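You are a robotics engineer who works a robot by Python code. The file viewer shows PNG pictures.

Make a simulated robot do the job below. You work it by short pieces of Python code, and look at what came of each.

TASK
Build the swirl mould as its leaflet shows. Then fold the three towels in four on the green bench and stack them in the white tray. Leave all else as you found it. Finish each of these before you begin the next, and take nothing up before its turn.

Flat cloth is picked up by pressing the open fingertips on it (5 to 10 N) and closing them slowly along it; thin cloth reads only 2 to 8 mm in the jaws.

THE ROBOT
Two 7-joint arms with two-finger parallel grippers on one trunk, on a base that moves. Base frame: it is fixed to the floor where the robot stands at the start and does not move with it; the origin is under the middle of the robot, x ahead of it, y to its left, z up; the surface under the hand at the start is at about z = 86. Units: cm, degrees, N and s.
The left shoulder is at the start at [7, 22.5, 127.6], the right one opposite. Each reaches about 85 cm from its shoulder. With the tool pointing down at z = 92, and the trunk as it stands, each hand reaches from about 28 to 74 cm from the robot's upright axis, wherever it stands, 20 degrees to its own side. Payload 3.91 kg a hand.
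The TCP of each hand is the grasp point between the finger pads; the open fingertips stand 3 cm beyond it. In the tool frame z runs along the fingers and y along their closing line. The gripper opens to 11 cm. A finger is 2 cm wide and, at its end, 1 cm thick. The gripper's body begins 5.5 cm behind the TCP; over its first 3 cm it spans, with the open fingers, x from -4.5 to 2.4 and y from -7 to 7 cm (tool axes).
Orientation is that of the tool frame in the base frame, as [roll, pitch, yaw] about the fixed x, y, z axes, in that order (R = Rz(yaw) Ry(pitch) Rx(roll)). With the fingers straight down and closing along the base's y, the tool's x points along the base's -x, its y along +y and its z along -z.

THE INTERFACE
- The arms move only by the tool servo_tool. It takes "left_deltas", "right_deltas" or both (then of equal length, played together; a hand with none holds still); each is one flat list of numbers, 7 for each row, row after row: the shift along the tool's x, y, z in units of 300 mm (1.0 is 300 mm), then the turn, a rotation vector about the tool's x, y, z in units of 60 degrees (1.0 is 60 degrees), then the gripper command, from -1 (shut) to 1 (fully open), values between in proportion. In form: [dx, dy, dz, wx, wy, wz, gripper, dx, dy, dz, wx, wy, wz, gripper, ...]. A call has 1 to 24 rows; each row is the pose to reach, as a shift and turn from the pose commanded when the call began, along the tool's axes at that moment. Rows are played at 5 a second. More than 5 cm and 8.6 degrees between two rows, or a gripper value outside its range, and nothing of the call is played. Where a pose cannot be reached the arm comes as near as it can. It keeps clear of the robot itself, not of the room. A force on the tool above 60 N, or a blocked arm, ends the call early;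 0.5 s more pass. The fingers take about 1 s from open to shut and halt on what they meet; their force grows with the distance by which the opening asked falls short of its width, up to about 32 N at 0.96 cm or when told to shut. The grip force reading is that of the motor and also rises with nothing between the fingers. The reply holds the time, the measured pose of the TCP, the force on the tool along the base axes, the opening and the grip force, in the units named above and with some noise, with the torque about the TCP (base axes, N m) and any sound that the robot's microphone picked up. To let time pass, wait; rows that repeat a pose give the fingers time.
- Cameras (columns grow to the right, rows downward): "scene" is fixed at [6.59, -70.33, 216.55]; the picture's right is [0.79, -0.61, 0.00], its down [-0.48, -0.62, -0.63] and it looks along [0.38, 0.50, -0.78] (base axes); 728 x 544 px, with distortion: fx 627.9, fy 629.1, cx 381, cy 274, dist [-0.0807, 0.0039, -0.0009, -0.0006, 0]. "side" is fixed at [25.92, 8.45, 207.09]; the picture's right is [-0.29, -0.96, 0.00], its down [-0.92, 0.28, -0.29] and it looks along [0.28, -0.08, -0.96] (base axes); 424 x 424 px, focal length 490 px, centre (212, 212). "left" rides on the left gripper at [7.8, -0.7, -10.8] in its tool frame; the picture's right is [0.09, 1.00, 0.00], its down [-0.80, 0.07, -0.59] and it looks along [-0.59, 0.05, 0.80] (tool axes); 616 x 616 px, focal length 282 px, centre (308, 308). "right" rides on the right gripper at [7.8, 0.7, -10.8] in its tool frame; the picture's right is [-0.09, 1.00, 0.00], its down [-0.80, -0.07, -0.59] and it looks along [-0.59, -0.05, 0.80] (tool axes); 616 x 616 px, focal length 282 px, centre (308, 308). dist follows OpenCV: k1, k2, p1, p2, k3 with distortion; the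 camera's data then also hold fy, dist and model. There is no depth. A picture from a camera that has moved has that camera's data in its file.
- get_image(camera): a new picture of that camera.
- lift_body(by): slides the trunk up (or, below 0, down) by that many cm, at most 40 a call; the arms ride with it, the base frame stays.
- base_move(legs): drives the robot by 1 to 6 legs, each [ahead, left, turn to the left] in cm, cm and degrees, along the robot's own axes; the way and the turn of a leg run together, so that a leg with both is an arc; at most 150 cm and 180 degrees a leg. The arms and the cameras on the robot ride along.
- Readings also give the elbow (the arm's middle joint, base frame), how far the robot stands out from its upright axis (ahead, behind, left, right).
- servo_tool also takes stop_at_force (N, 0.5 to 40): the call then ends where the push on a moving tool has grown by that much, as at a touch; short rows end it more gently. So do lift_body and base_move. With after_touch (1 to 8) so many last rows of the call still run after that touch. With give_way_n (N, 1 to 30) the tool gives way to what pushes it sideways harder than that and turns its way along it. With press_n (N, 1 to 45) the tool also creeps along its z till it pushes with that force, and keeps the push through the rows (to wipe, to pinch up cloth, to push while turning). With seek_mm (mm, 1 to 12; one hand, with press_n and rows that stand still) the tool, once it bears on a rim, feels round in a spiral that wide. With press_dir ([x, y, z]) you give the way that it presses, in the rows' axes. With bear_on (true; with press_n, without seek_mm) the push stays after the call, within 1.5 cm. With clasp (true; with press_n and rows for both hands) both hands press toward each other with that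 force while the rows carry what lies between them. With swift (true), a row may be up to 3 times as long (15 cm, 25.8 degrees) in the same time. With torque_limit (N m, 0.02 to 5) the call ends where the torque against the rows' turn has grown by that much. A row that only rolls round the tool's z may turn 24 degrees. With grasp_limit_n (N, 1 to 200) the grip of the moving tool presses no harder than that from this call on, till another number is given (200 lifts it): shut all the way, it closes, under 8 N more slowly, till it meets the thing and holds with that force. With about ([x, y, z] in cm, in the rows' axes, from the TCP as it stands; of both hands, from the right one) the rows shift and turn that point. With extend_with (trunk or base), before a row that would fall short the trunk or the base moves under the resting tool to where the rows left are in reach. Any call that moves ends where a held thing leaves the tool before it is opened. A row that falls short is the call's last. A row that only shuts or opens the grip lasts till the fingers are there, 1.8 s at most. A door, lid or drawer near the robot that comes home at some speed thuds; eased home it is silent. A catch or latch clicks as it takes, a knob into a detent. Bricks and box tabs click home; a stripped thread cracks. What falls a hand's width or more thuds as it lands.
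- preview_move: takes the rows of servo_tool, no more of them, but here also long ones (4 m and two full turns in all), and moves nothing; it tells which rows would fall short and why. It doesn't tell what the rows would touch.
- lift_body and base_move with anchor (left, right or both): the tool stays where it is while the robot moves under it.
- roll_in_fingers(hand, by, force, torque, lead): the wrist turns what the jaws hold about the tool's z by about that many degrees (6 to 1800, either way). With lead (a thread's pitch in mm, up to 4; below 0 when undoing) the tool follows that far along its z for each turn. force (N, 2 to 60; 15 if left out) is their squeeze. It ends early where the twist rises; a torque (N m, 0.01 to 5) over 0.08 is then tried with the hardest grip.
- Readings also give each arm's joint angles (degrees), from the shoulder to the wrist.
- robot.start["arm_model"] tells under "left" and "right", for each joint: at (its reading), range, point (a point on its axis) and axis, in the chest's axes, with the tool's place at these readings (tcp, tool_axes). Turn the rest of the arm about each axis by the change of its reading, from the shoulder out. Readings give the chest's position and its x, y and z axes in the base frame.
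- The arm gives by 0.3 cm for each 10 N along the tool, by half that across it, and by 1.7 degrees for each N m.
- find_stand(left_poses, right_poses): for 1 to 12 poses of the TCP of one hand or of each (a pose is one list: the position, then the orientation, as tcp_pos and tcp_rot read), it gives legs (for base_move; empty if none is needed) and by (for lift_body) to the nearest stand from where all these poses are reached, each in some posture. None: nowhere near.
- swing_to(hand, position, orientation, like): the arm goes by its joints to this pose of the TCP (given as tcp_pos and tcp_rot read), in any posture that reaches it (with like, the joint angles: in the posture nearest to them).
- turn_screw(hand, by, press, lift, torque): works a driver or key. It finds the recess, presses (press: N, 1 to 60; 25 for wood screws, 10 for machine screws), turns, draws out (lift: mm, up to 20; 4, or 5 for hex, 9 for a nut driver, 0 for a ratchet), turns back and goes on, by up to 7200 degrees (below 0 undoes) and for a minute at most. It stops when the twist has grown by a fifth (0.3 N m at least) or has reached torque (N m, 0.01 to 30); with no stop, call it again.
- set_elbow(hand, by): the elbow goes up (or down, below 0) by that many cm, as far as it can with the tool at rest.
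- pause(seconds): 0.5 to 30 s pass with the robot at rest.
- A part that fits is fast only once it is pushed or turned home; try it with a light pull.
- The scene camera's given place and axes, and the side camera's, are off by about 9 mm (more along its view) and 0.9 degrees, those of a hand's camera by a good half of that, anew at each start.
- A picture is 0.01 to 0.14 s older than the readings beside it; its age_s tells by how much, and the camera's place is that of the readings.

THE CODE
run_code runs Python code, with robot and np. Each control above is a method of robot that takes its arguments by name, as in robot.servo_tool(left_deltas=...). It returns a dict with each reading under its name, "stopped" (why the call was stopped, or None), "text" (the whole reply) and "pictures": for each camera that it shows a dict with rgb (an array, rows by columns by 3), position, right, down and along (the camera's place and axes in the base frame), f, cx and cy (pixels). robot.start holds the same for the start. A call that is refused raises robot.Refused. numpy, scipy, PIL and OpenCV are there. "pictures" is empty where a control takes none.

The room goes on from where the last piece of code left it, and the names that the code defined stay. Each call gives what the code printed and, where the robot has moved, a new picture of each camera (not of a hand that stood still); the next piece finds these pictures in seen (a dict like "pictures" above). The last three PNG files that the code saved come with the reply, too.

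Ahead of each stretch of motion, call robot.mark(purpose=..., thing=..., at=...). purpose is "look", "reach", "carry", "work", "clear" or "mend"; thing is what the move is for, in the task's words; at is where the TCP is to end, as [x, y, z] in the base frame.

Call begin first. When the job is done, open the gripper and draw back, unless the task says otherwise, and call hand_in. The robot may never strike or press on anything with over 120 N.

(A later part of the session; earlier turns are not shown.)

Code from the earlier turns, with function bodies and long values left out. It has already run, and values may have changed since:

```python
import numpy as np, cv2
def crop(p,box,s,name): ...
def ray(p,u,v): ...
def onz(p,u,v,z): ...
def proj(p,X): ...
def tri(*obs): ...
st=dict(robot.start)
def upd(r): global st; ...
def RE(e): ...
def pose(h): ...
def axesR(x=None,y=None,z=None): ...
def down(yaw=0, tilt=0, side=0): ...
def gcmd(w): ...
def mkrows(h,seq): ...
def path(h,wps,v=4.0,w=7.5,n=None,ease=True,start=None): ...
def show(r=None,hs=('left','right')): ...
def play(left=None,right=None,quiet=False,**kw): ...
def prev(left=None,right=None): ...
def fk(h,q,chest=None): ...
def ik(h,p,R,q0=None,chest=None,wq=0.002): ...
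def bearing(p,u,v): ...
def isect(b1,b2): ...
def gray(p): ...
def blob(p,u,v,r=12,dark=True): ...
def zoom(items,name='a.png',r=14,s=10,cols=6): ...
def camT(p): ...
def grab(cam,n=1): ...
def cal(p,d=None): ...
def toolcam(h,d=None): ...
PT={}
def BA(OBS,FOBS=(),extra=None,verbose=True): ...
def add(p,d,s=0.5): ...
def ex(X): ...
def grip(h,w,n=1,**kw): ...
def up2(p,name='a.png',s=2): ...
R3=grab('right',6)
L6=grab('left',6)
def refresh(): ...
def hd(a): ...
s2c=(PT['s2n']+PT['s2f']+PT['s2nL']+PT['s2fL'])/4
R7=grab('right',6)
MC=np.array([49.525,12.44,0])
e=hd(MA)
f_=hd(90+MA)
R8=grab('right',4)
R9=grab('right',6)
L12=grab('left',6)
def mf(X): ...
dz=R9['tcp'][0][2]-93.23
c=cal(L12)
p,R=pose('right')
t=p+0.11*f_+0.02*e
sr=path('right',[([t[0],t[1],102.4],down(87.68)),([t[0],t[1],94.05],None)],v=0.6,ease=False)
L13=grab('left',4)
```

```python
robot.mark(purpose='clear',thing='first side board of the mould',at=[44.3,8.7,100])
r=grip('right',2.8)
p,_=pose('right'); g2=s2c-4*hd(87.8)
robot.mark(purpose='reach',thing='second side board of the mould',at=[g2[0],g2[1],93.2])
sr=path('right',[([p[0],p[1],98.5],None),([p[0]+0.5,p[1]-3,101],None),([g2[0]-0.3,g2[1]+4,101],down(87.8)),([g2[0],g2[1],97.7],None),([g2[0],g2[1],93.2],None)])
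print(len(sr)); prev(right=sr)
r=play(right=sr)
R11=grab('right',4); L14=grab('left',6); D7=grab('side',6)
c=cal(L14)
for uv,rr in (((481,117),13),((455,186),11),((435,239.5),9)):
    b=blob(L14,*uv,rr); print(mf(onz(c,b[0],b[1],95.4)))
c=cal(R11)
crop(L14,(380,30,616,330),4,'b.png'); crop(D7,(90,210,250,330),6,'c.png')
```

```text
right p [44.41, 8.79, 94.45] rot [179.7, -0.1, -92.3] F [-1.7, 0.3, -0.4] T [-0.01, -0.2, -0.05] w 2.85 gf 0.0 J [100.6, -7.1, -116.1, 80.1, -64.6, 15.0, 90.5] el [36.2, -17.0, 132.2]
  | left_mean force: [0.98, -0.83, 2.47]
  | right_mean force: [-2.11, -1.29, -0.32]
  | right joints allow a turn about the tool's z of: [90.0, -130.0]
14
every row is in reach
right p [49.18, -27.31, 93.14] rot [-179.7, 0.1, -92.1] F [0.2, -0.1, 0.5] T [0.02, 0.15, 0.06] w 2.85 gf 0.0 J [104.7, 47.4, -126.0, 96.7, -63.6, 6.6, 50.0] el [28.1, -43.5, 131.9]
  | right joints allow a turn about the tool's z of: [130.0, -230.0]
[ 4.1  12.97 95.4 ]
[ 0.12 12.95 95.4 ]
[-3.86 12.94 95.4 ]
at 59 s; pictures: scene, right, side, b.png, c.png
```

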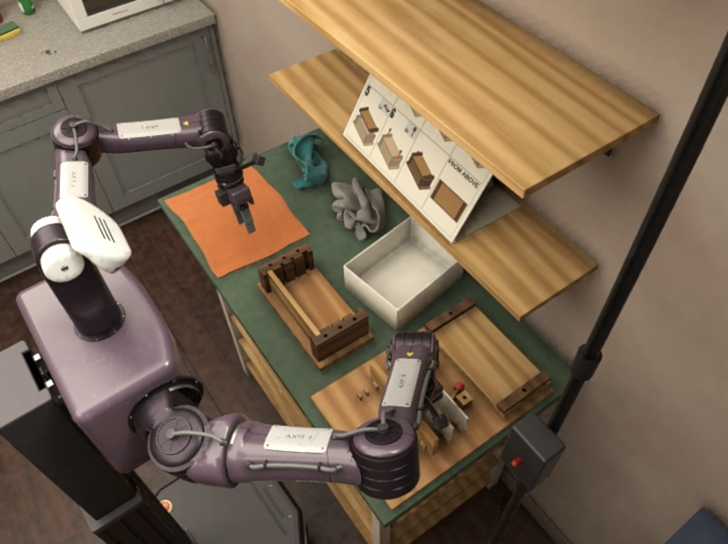

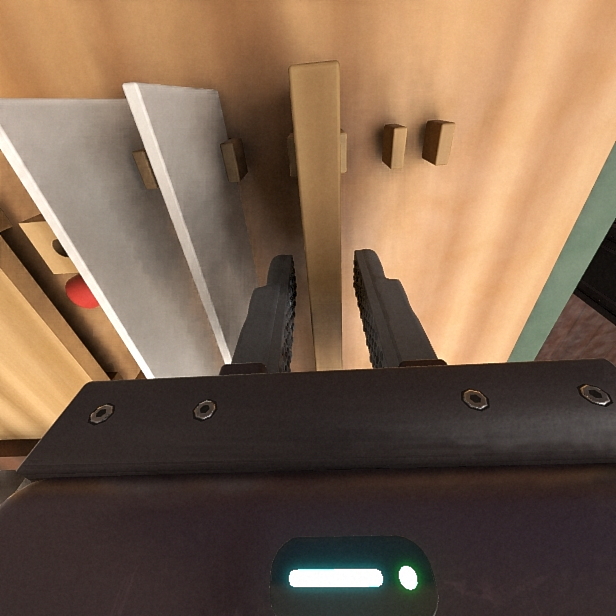

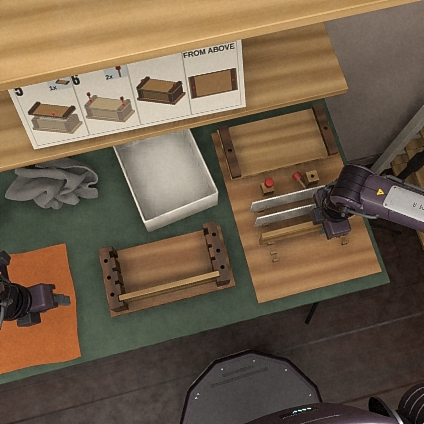

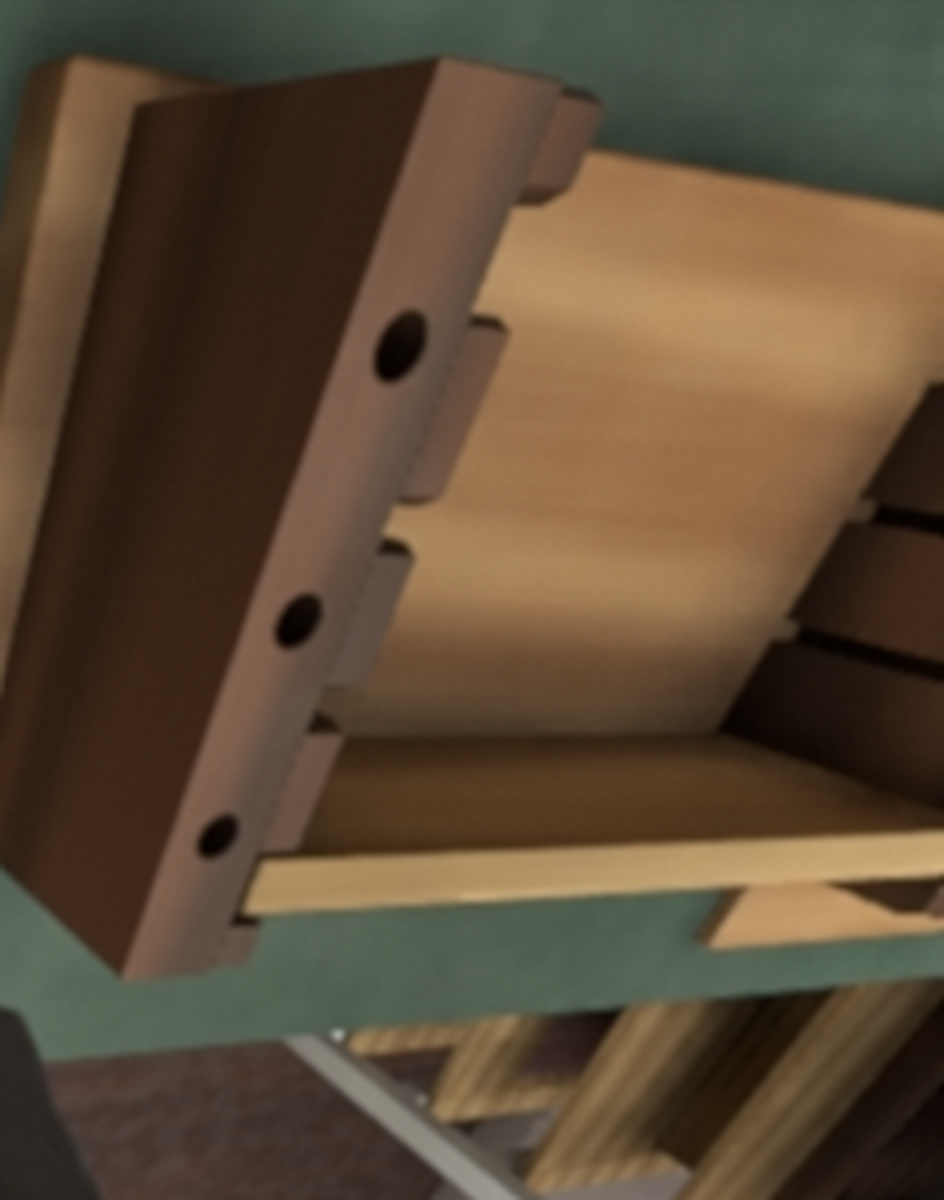

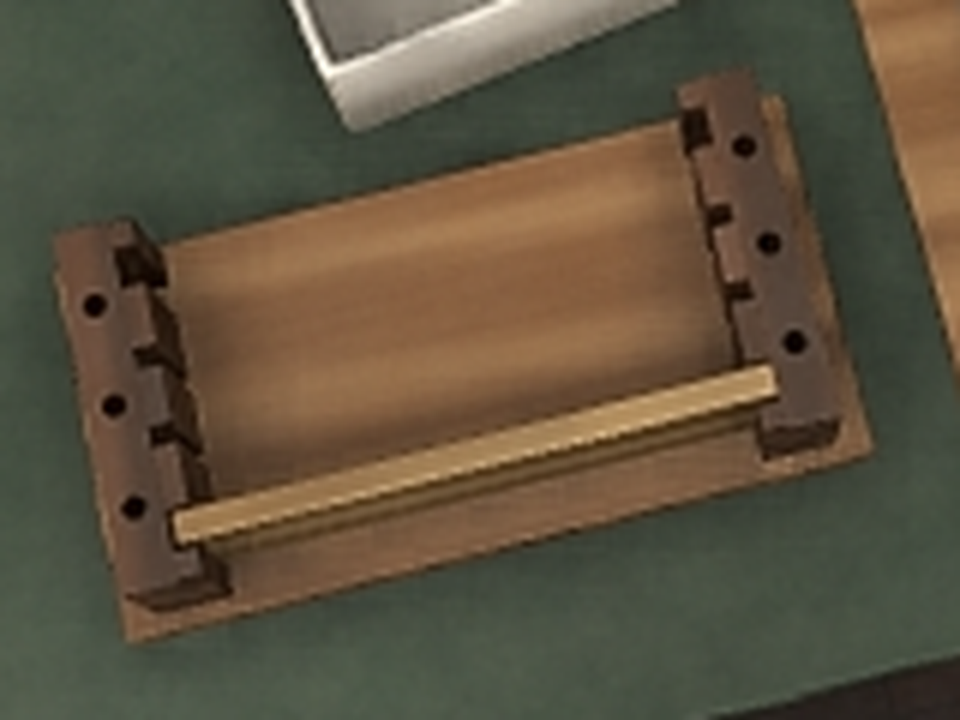

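```python
r=grip('right',0)
assert 0.8<st['right_gripper_width']<1.4
R12=grab('right',4); p,_=pose('right'); zg=p[2]
off=(p-s2c)@hd(87.8); tgt=MC+5.17*e+(off+0.08)*f_; print(off,tgt)
robot.mark(purpose='carry',thing='second side board of the mould',at=[tgt[0],tgt[1],94.4])
sr=path('right',[([p[0],p[1],98.5],None),([p[0]+0.3,p[1]+3.5,104.0],down(87.7)),([tgt[0]-0.5,tgt[1]-5,104.5],None),([tgt[0],tgt[1],102.6],None)])
print(len(sr)); prev(right=sr)
r=play(right=sr)
R13=grab('right',6); L15=grab('left',6); up2(R13); crop(L15,(440,0,616,220),6,'b.png')
```

```text
right p [49.15, -27.27, 93.17] rot [-179.7, 0.0, -92.1] F [-0.2, -0.1, 1.0] T [-0.03, 0.09, 0.03] w 1.15 gf 32.2 J [104.8, 47.3, -126.0, 96.8, -63.7, 6.7, 50.1] el [28.1, -43.5, 131.9]
  | left_mean force: [0.52, 0.02, 2.39]
  | right_mean force: [-0.1, -0.21, 0.84]
  | right joints allow a turn about the tool's z of: [130.0, -230.0]
-4.00753008312249 [54.54  8.31  0.  ]
13
every row is in reach
right p [54.57, 8.33, 102.63] rot [179.9, 0.2, -92.2] F [-0.4, -0.9, -1.0] T [0.19, -0.13, -0.08] w 1.15 gf 32.0 J [106.9, -13.6, -119.5, 55.3, -70.5, 32.3, 72.5] el [34.8, -13.8, 135.0]
  | right joints allow a turn about the tool's z of: [110.0, -100.0]
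at 63 s; pictures: scene, right, side, a.png, b.png
```

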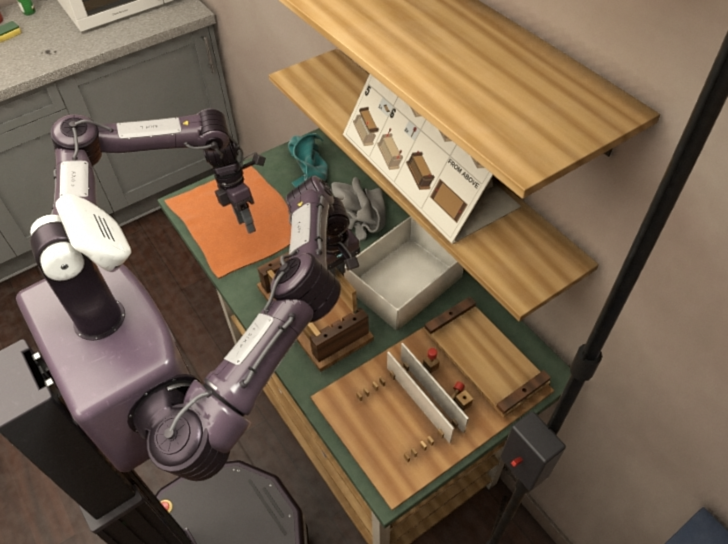

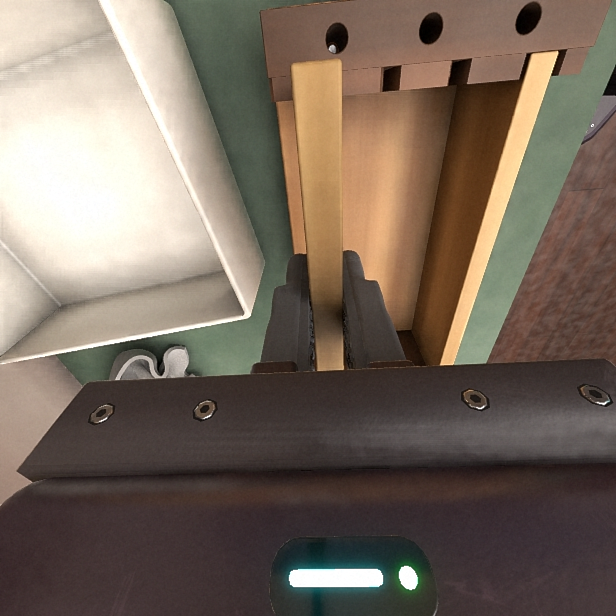

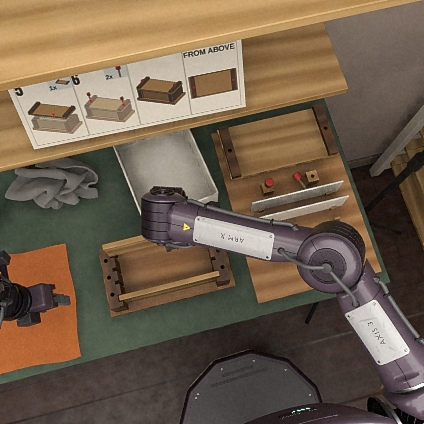

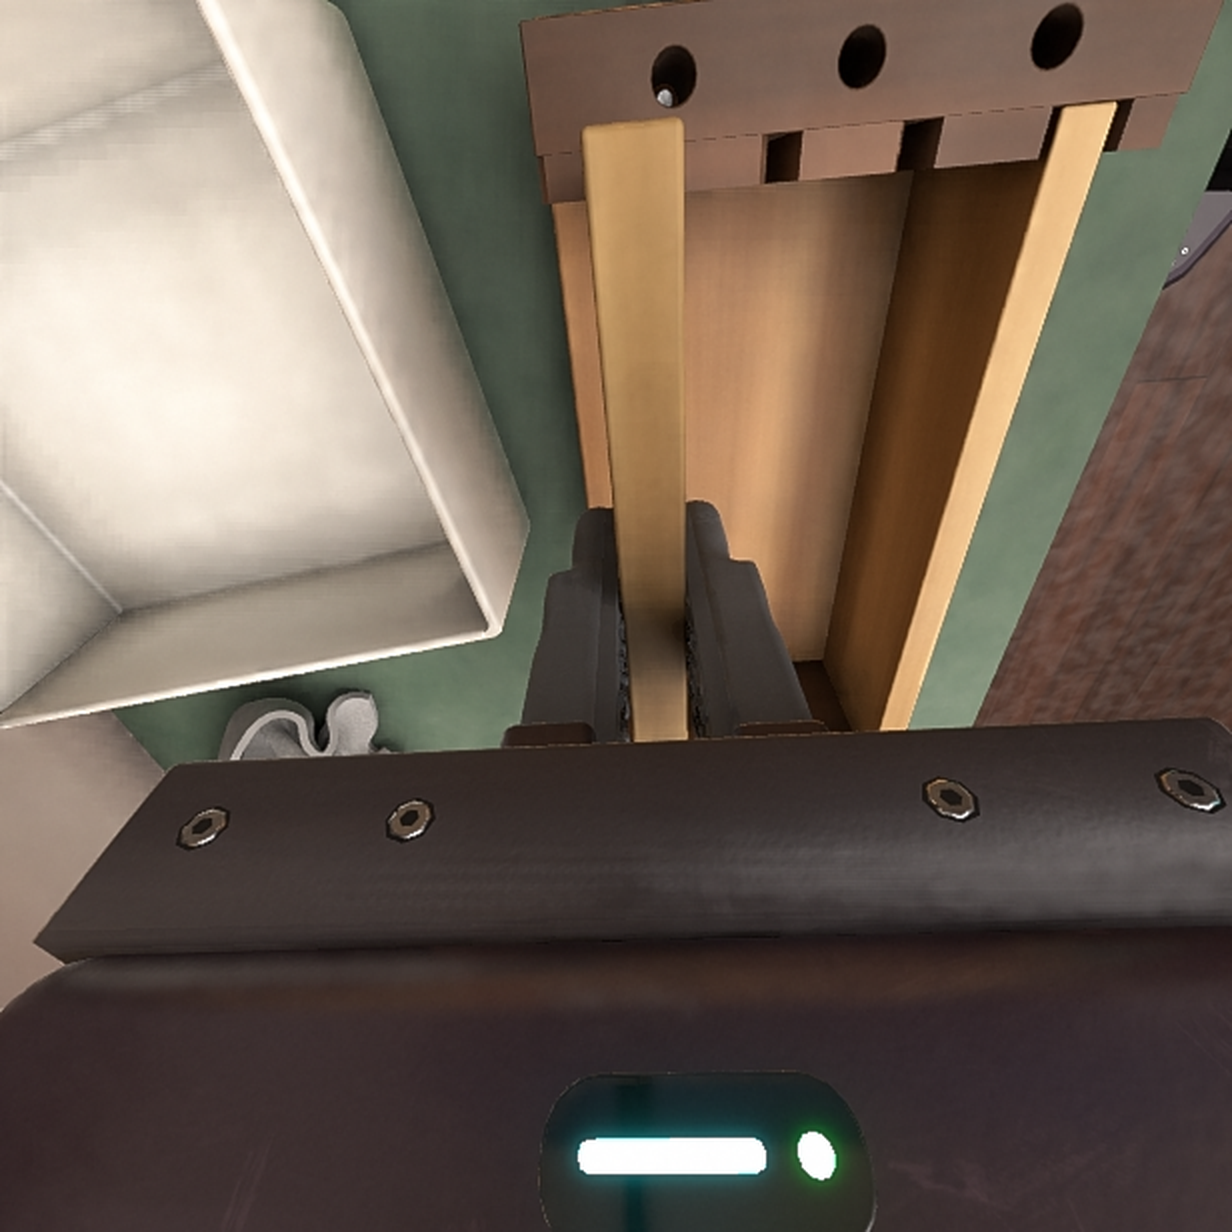

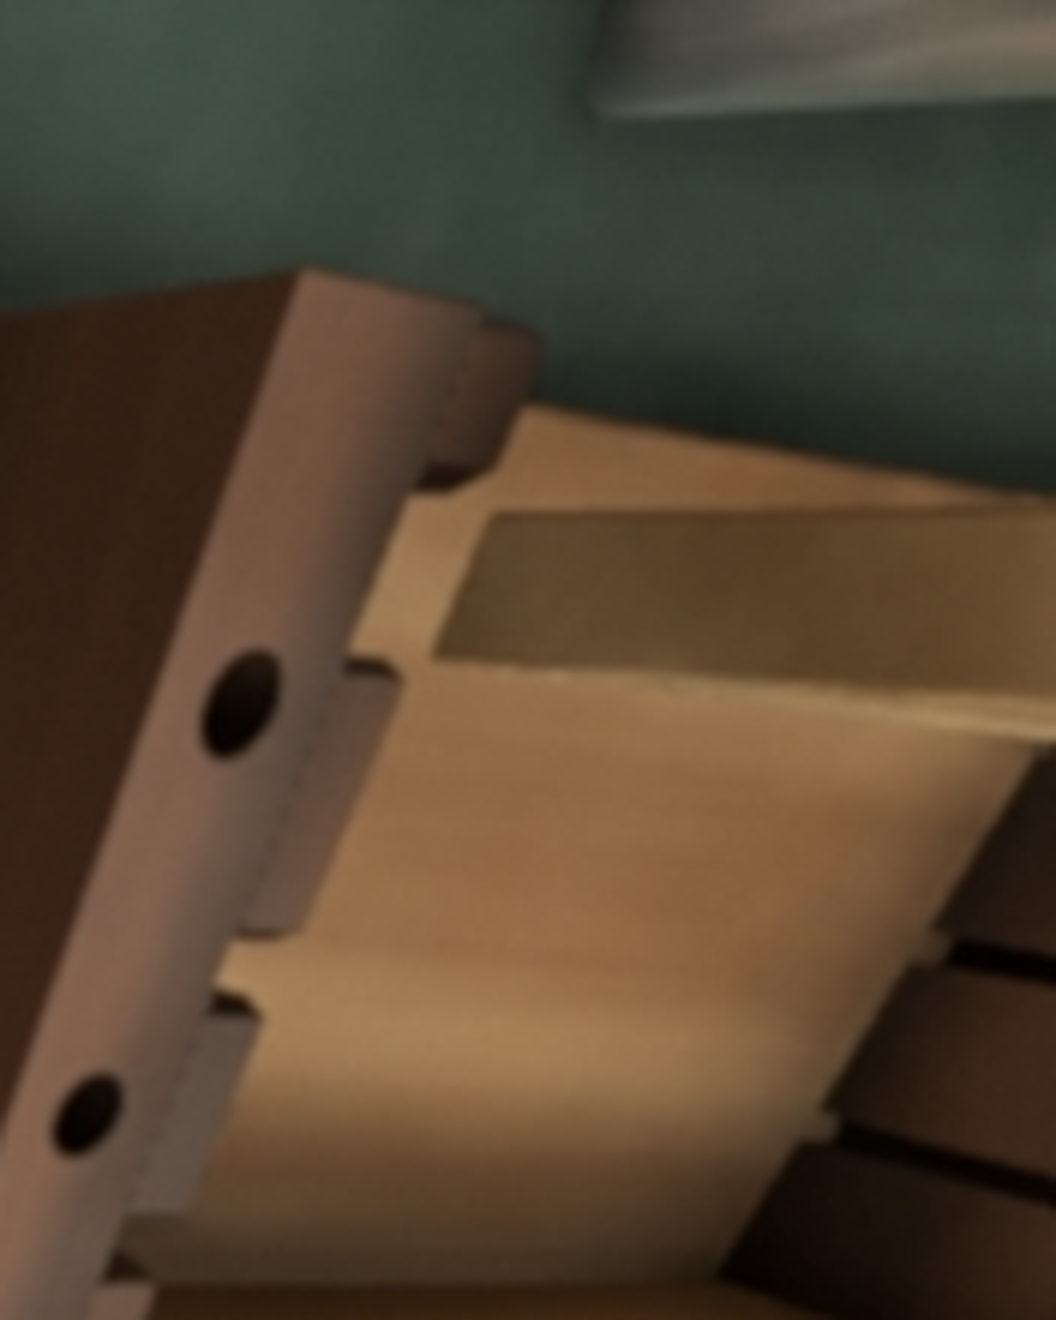

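```python
c=cal(R13); dz=R13['tcp'][0][2]-zg
for uv in ((431,28),(528.5,18.5)):
    b=blob(R13,*uv,18); print('hole',mf(onz(c,b[0],b[1],95.35)))
for uv in ((268,77.5),(595,46),(260.5,10.5),(380,66.8),(403,65.3),(451,60.5),(472,59)): print('wall',mf(onz(c,*uv,95.35)))
for uv in ((291,63),(341.5,58),(317.5,370),(344,369)): print('side',mf(onz(c,*uv,94.1+dz)))
c=cal(L15)
for uv in ((440+490/6,513/6),(440+432/6,658/6)): print('side left end',mf(onz(c,*uv,86.75+dz)))
for uv in ((440+484/6,303/6),(440+408/6,492/6),(440+345/6,657/6),(440+242/6,703/6),(440+88/6,1115/6)): print('left wall',mf(onz(c,*uv,95.4)))
```

```text
hole [  0.05 -12.85  95.35]
hole [ -3.93 -12.83  95.35]
wall [  7.22 -11.81  95.35]
wall [ -7.13 -11.73  95.35]
wall [  7.18 -13.96  95.35]
wall [  2.12 -11.78  95.35]
wall [  1.09 -11.75  95.35]
wall [ -1.01 -11.74  95.35]
wall [ -1.93 -11.72  95.35]
side [  5.72 -11.57 103.56]
side [  4.57 -11.56 103.56]
side [  5.73  -1.09 103.56]
side [  4.54  -1.08 103.56]
side left end [ 5.76 11.71 96.21]
side left end [ 4.64 11.66 96.21]
left wall [ 7.27 11.95 95.4 ]
left wall [ 5.9  11.96 95.4 ]
left wall [ 4.58 11.92 95.4 ]
left wall [ 4.12 12.98 95.4 ]
left wall [ 0.13 12.97 95.4 ]
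at 63 s; pictures: none, as the robot has not moved
```

```python
p,R=pose('right'); t=p-0.02*f_+0.03*e
sr=path('right',[([t[0],t[1],102.2],R),([t[0],t[1],94.05],None)],v=0.6,ease=False)
r=play(right=sr,stop_at_force=8)
R14=grab('right',4); L16=grab('left',4); crop(L16,(380,30,616,330),4,'b.png')
```

```text
right p [54.67, 8.32, 94.34] rot [-179.9, 0.1, -92.2] F [-1.3, -1.6, 6.3] T [0.08, -0.13, 0.12] w 1.15 gf 31.9 J [96.7, -15.8, -123.5, 50.0, -65.2, 26.9, 72.2] el [35.4, -12.7, 129.8]
  | right joints allow a turn about the tool's z of: [120.0, -80.0]
at 66 s; pictures: scene, right, side, b.png
```

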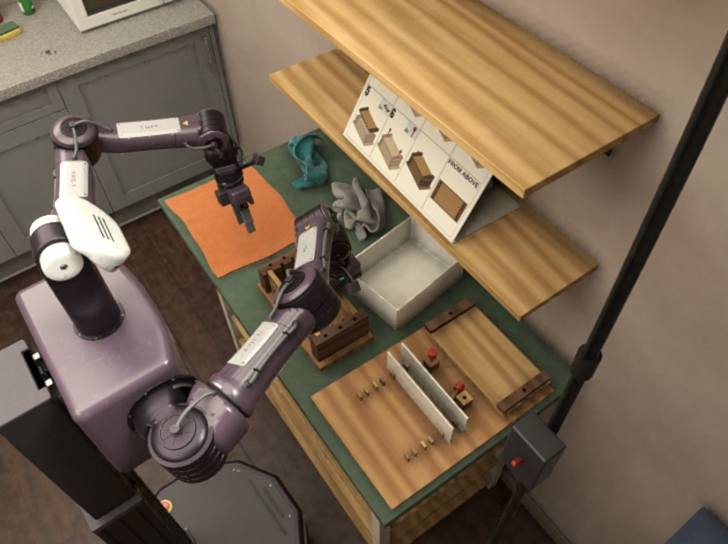

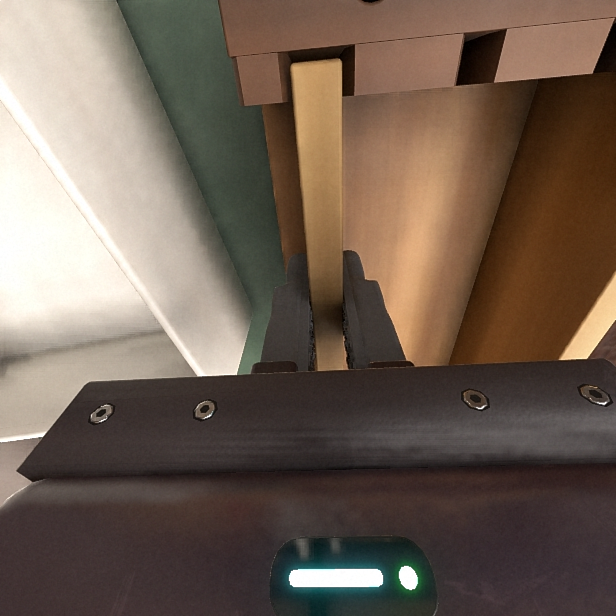

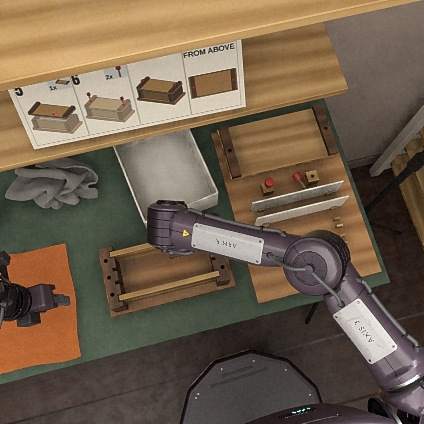

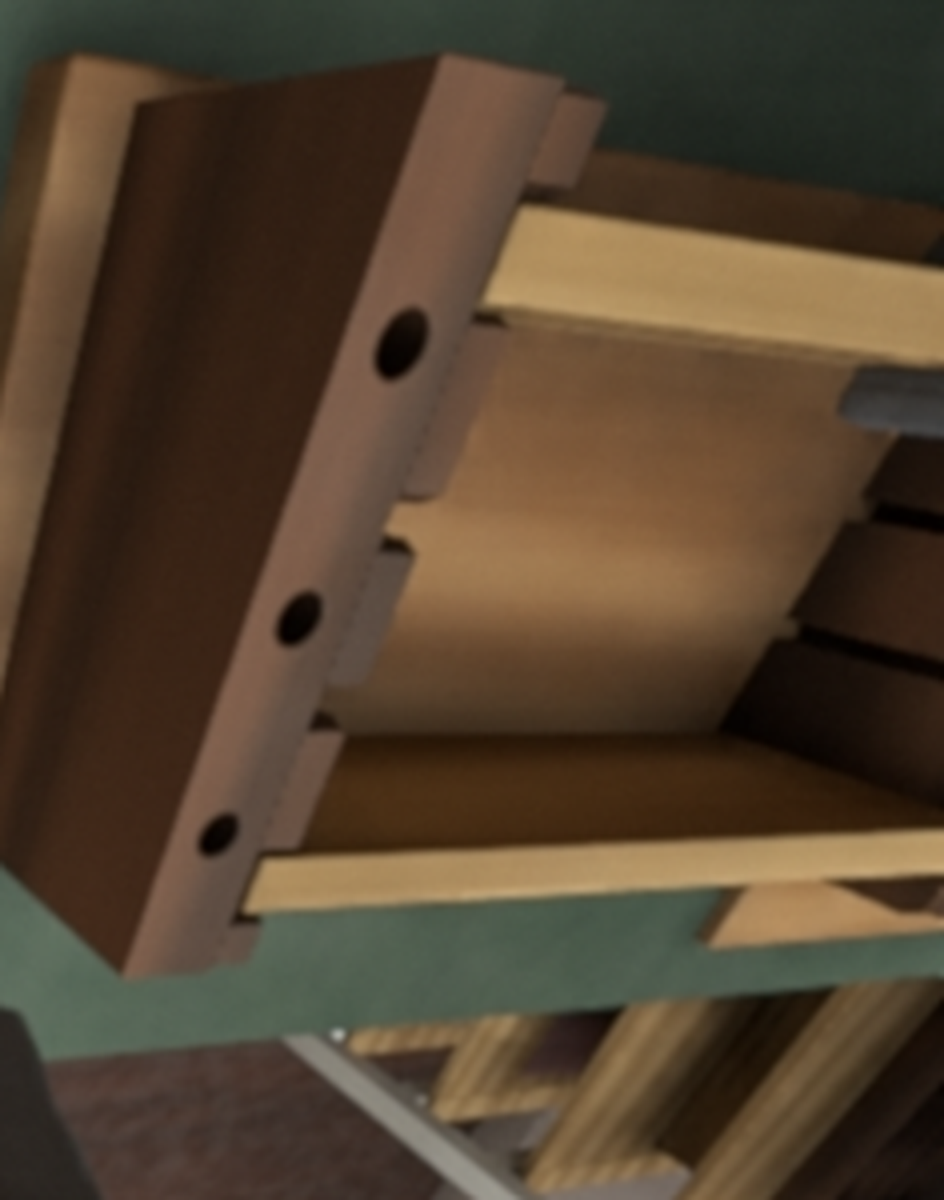

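```python
robot.mark(purpose='clear',thing='second side board of the mould',at=[54.7,8.3,100])
r=grip('right',2.4)
d1c=(PT['d1']+PT['d1L'])/2; d2c=d1c+(PT['d2']-PT['d1'])
p,_=pose('right'); g3=d1c-4*hd(87.8)
robot.mark(purpose='reach',thing='first divider of the mould',at=[g3[0],g3[1],93.2])
sr=path('right',[([p[0],p[1],98.5],None),([p[0],p[1]-3,101],None),([g3[0],g3[1]+4,101],down(87.8),2.0),([g3[0],g3[1],97.7],None),([g3[0],g3[1],93.2],None)])
print(len(sr)); prev(right=sr)
r=play(right=sr)
R15=grab('right',4); L17=grab('left',6)
c=cal(L17)
for uv,rr in (((481,116),13),((455,185),11),((435,239),9)):
    b=blob(L17,*uv,rr); print(mf(onz(c,b[0],b[1],95.4)))
up2(R15)
```

```text
right p [54.64, 8.3, 94.38] rot [179.9, 0.1, -92.2] F [-0.5, -0.6, 0.4] T [0.08, -0.03, -0.01] w 2.35 gf 0.1 J [96.9, -15.5, -123.3, 50.4, -65.4, 26.9, 72.3] el [35.4, -12.9, 129.9]
  | left_mean force: [0.24, 0.38, 2.16]
  | right_mean force: [-1.2, -1.17, 0.67]
  | right joints allow a turn about the tool's z of: [120.0, -90.0]
14
every row is in reach
right p [53.64, -27.37, 92.9] rot [180.0, 0.1, -92.2] F [-1.1, -1.4, 0.2] T [0.21, -0.1, -0.14] w 2.05 gf 0.0 J [102.1, 40.8, -125.1, 84.6, -63.5, 11.6, 45.9] el [30.5, -40.8, 131.4]
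  | right joints allow a turn about the tool's z of: [130.0, -220.0]
[ 4.09 12.98 95.4 ]
[ 0.11 12.96 95.4 ]
[-3.88 12.95 95.4 ]
at 73 s; pictures: scene, right, side, a.png
```

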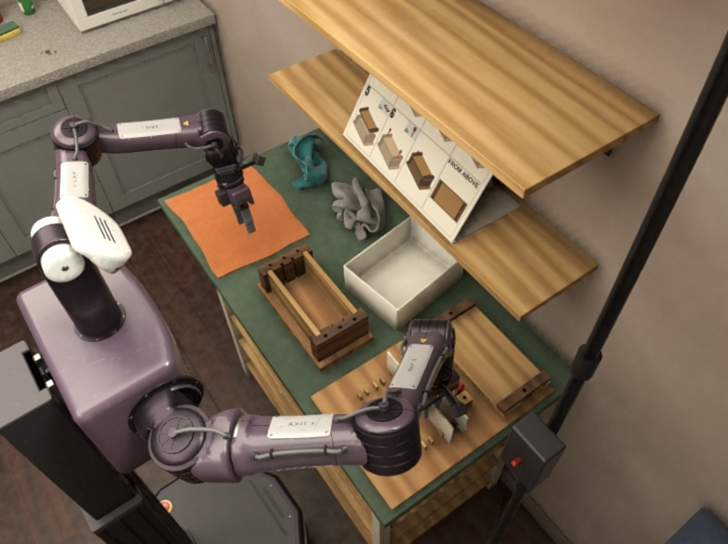

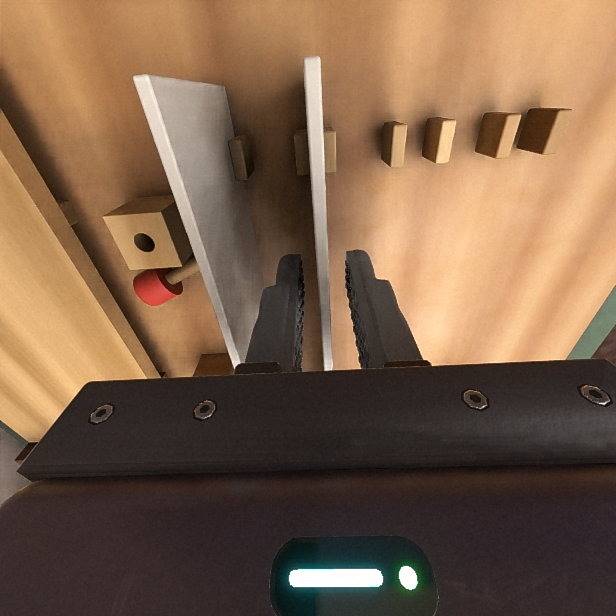

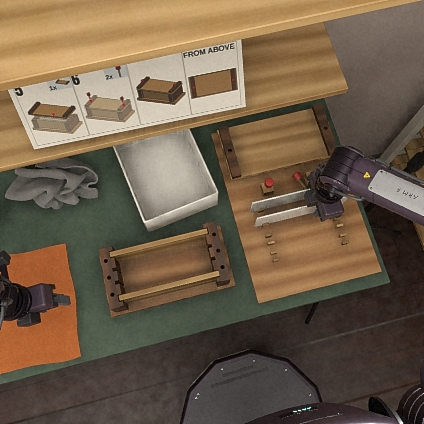

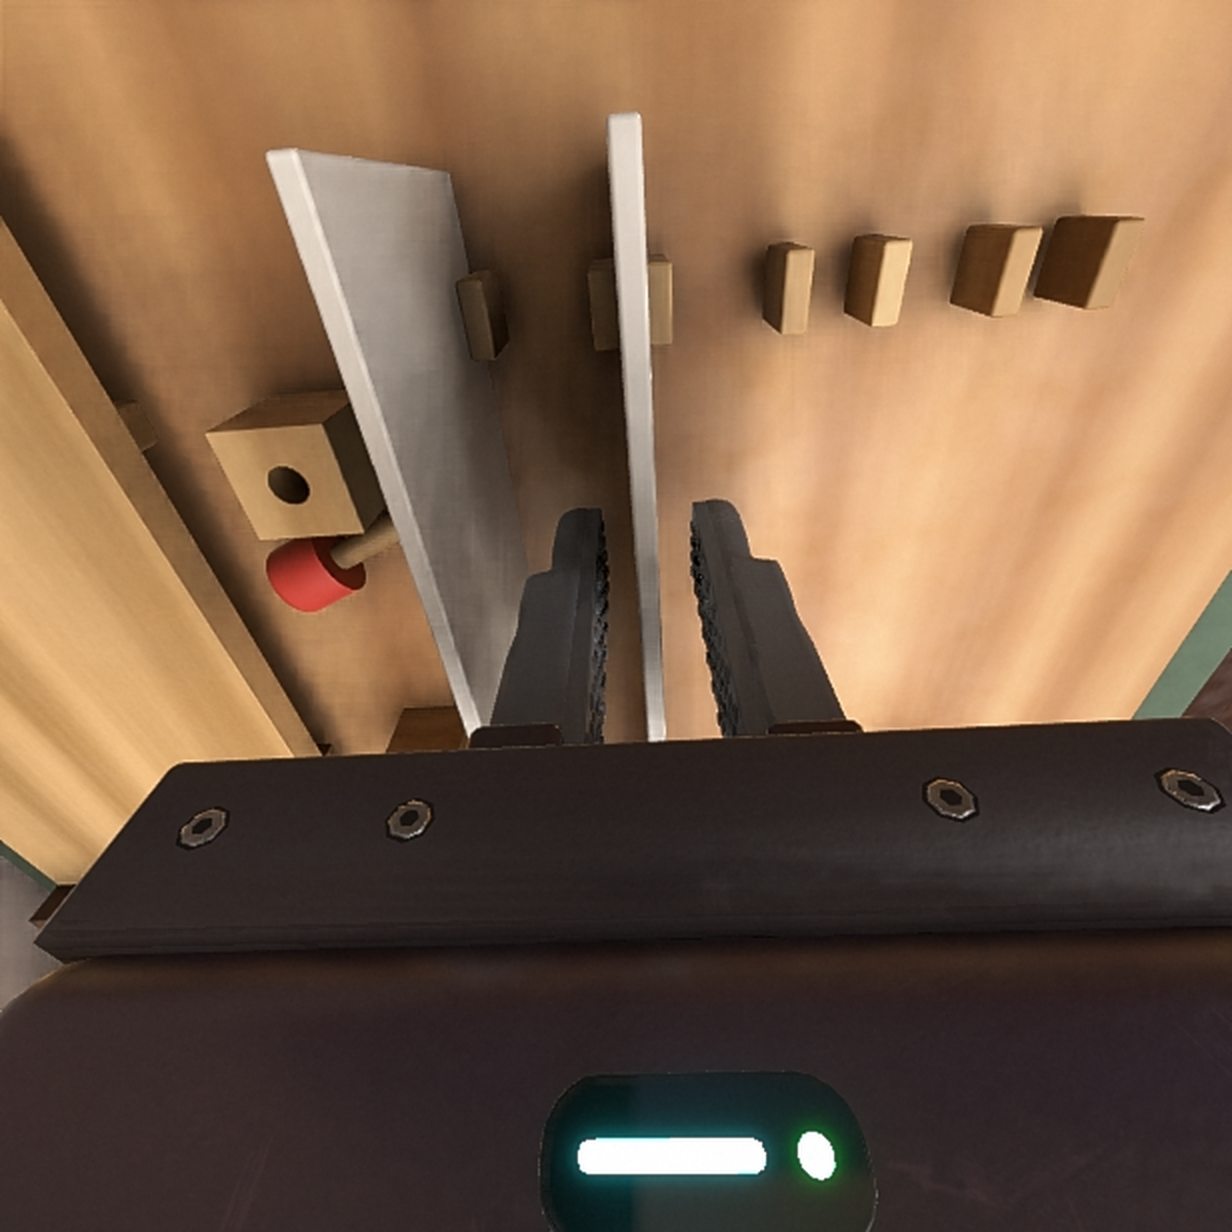

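```python
r=grip('right',0)
assert 0.15<st['right_gripper_width']<0.7
R16=grab('right',4); p,_=pose('right'); zg=p[2]
off=(p-d1c)@hd(87.8); tgt=MC+(-1.52+0.06)*e+(off+0.05)*f_; print(off,tgt)
robot.mark(purpose='carry',thing='first divider of the mould',at=[tgt[0],tgt[1],94.1])
sr=path('right',[([p[0],p[1],98.3],None),([p[0]-0.3,p[1]+3.5,103.8],down(87.7)),([tgt[0]+0.5,tgt[1]-5,104.2],None),([tgt[0],tgt[1],102.3],None)])
print(len(sr)); prev(right=sr)
r=play(right=sr)
R17=grab('right',6); L18=grab('left',6); crop(R17,(130,0,500,200),4,'a.png'); crop(L18,(420,100,616,300),6,'b.png')
```

```text
right p [53.64, -27.38, 92.9] rot [179.9, 0.1, -92.2] F [-1.3, -0.6, 0.6] T [-0.03, -0.18, -0.09] w 0.34 gf 32.2 J [102.1, 40.7, -125.1, 84.6, -63.5, 11.6, 45.9] el [30.5, -40.8, 131.4]
  | left_mean force: [-0.23, 1.06, 1.7]
  | right_mean force: [-1.39, -0.87, 0.41]
  | right joints allow a turn about the tool's z of: [130.0, -220.0]
-3.9297927335067557 [47.91  8.62  0.  ]
13
every row is in reach
right p [47.89, 8.59, 102.21] rot [-180.0, -0.1, -92.2] F [-1.6, 0.0, 0.1] T [0.05, -0.24, -0.05] w 0.34 gf 32.5 J [108.4, -6.5, -112.3, 75.6, -70.5, 23.5, 84.8] el [35.3, -17.31, 136.2]
  | right joints allow a turn about the tool's z of: [90.0, -140.0]
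at 77 s; pictures: scene, right, side, a.png, b.png
```

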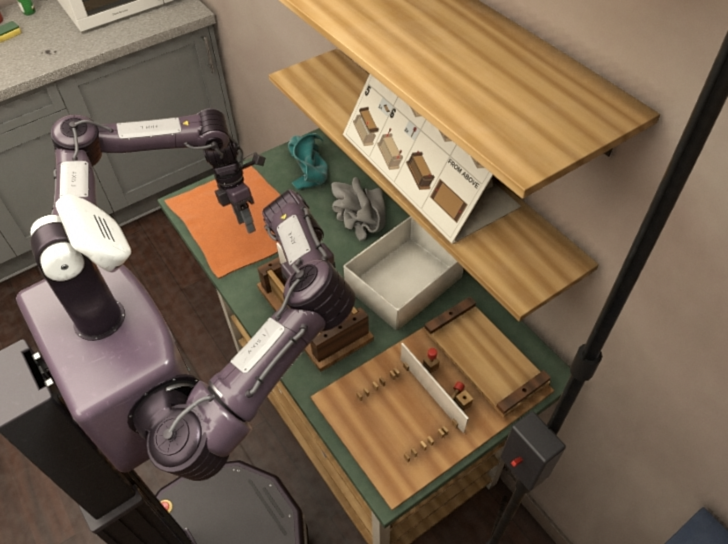

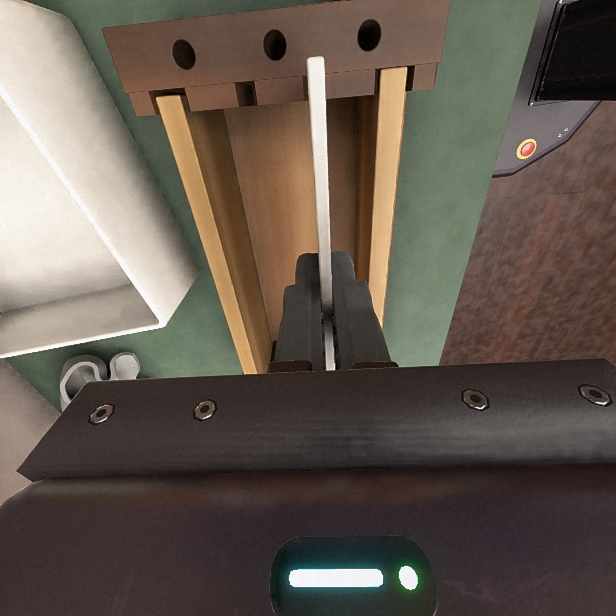

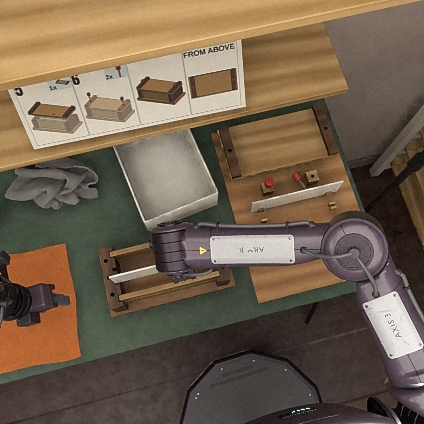

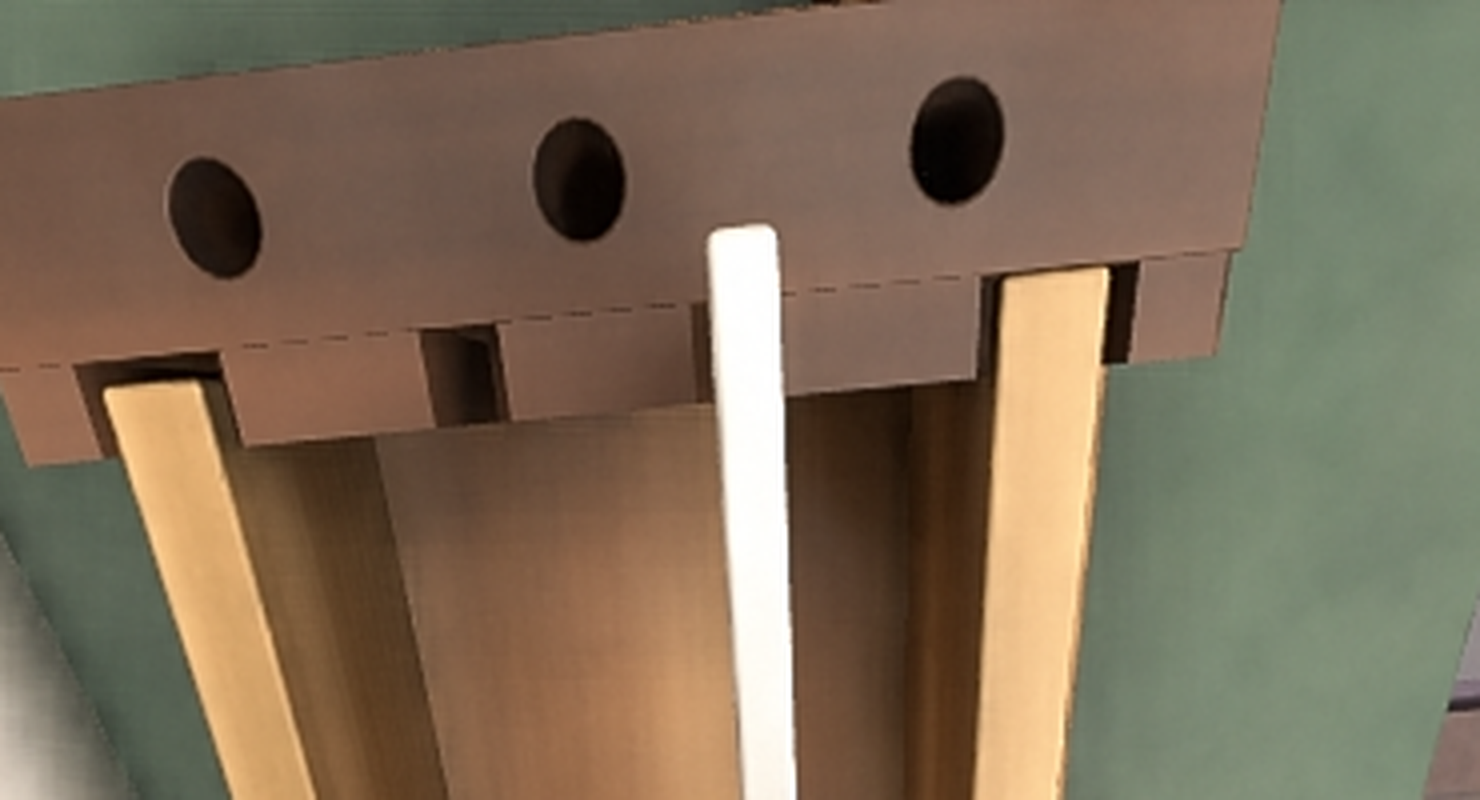

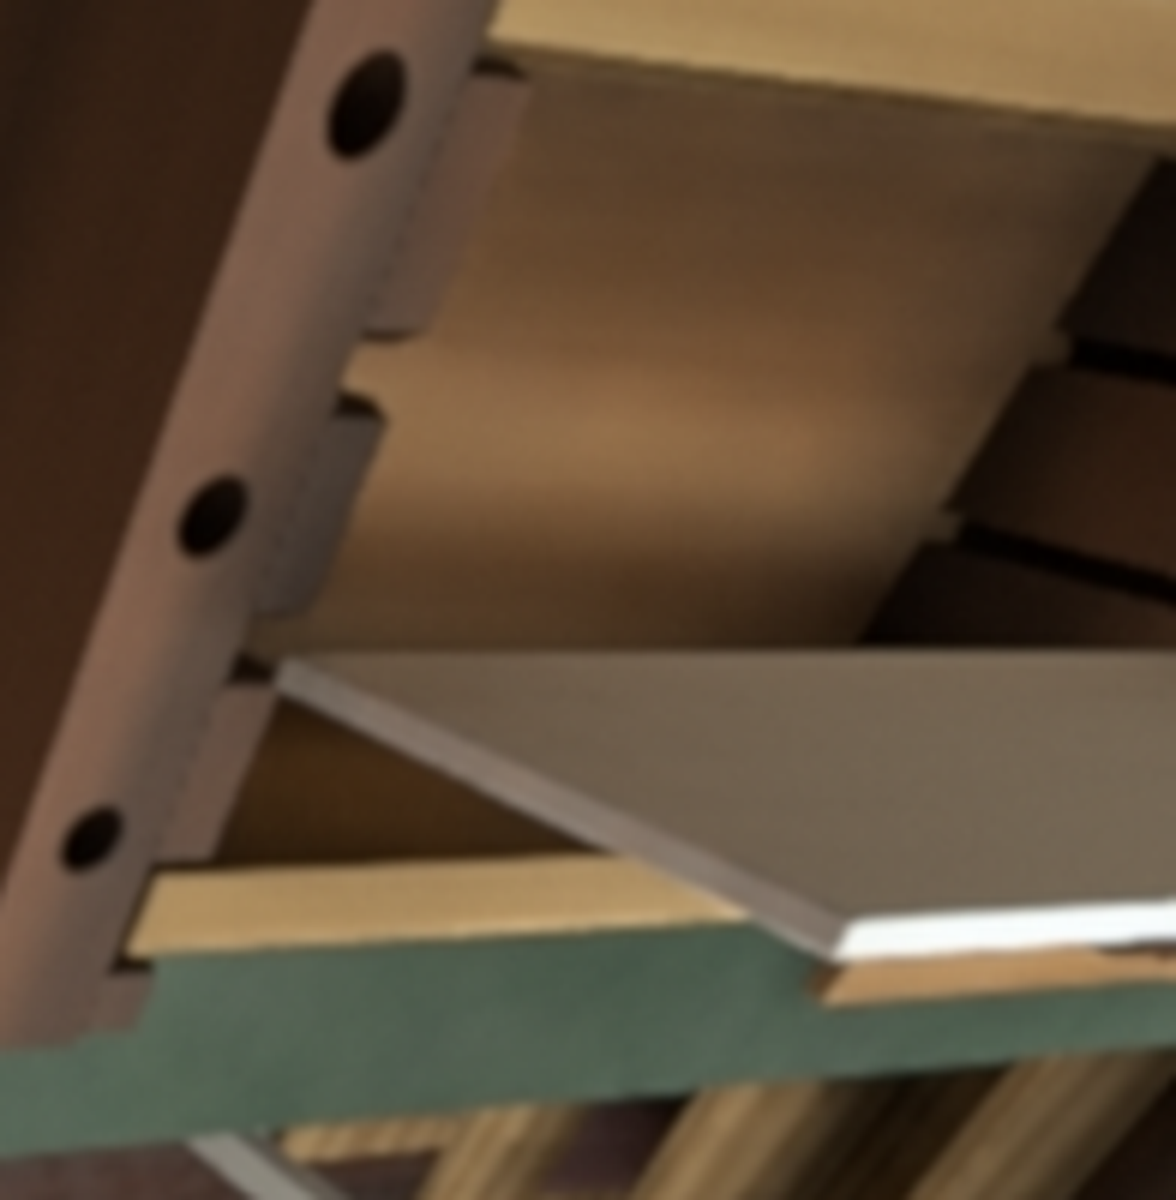

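```python
c=cal(R17); dz=R17['tcp'][0][2]-zg
A=lambda x,y:(130+x/4,y/4); B=lambda x,y:(420+x/6,100+y/6)
for uv in (A(215,217),A(580,178),A(957,141)):
    b=blob(R17,*uv,20); print('hole',mf(onz(c,b[0],b[1],95.35)))
for uv in (A(418,330),A(497,323),A(691,304),A(800,293)): print('wall',mf(onz(c,*uv,95.35)))
for uv in (A(742,226),(329.5,369)): print('div',mf(onz(c,*uv,93.9+dz)))
c=cal(L18)
for uv in (B(289,654),B(274,690)): print('left end bottom',mf(onz(c,*uv,86.7+dz)))
for uv in (B(848,920),B(832,960)): print('left end top',mf(onz(c,*uv,93.9+dz)))
for uv in (B(258,612),B(226,684),B(213,516)): print('left wall',mf(onz(c,*uv,95.4)))
```

```text
hole [  4.02 -12.86  95.35]
hole [  0.03 -12.84  95.35]
hole [ -3.96 -12.83  95.35]
wall [  2.05 -11.75  95.35]
wall [  1.14 -11.74  95.35]
wall [ -1.06 -11.73  95.35]
wall [ -2.28 -11.73  95.35]
div [ -1.53 -11.61 103.21]
div [ -1.49  -1.18 103.21]
left end bottom [-1.27 11.65 96.01]
left end bottom [-1.71 11.65 96.01]
left end top [ -1.23  11.84 103.21]
left end top [ -1.63  11.69 103.21]
left wall [-0.96 11.75 95.4 ]
left wall [-1.84 11.8  95.4 ]
left wall [ 0.12 12.96 95.4 ]
at 77 s; pictures: none, as the robot has not moved
```

```python
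p,R=pose('right'); t=p+0.03*f_+0.02*e
sr=path('right',[([t[0],t[1],101.9],down(87.68)),([t[0],t[1],93.85],None)],v=0.6,ease=False)
r=play(right=sr,stop_at_force=7)
R18=grab('right',4); L19=grab('left',4); crop(L19,(380,30,616,330),4,'b.png')
```

```text
STOPPED: stopped in row 14 (right hand): the force on the tool changed by as much as was asked; the commanded pose now lies on the row's line, as far along as the tool got
right p [47.96, 8.6, 94.1] rot [-180.0, 0.1, -92.2] F [-0.9, -1.3, 0.7] T [0.33, -0.03, 0.09] w 0.34 gf 31.8 J [99.6, -8.8, -118.0, 71.8, -64.2, 17.7, 84.7] el [36.1, -16.2, 131.6]
  | right joints allow a turn about the tool's z of: [100.0, -120.0]
  | stopped in row 14 (right hand): the force on the tool changed by as much as was asked; the commanded pose now lies on the row's line, as far along as the tool got
at 81 s; pictures: scene, right, side, b.png
```

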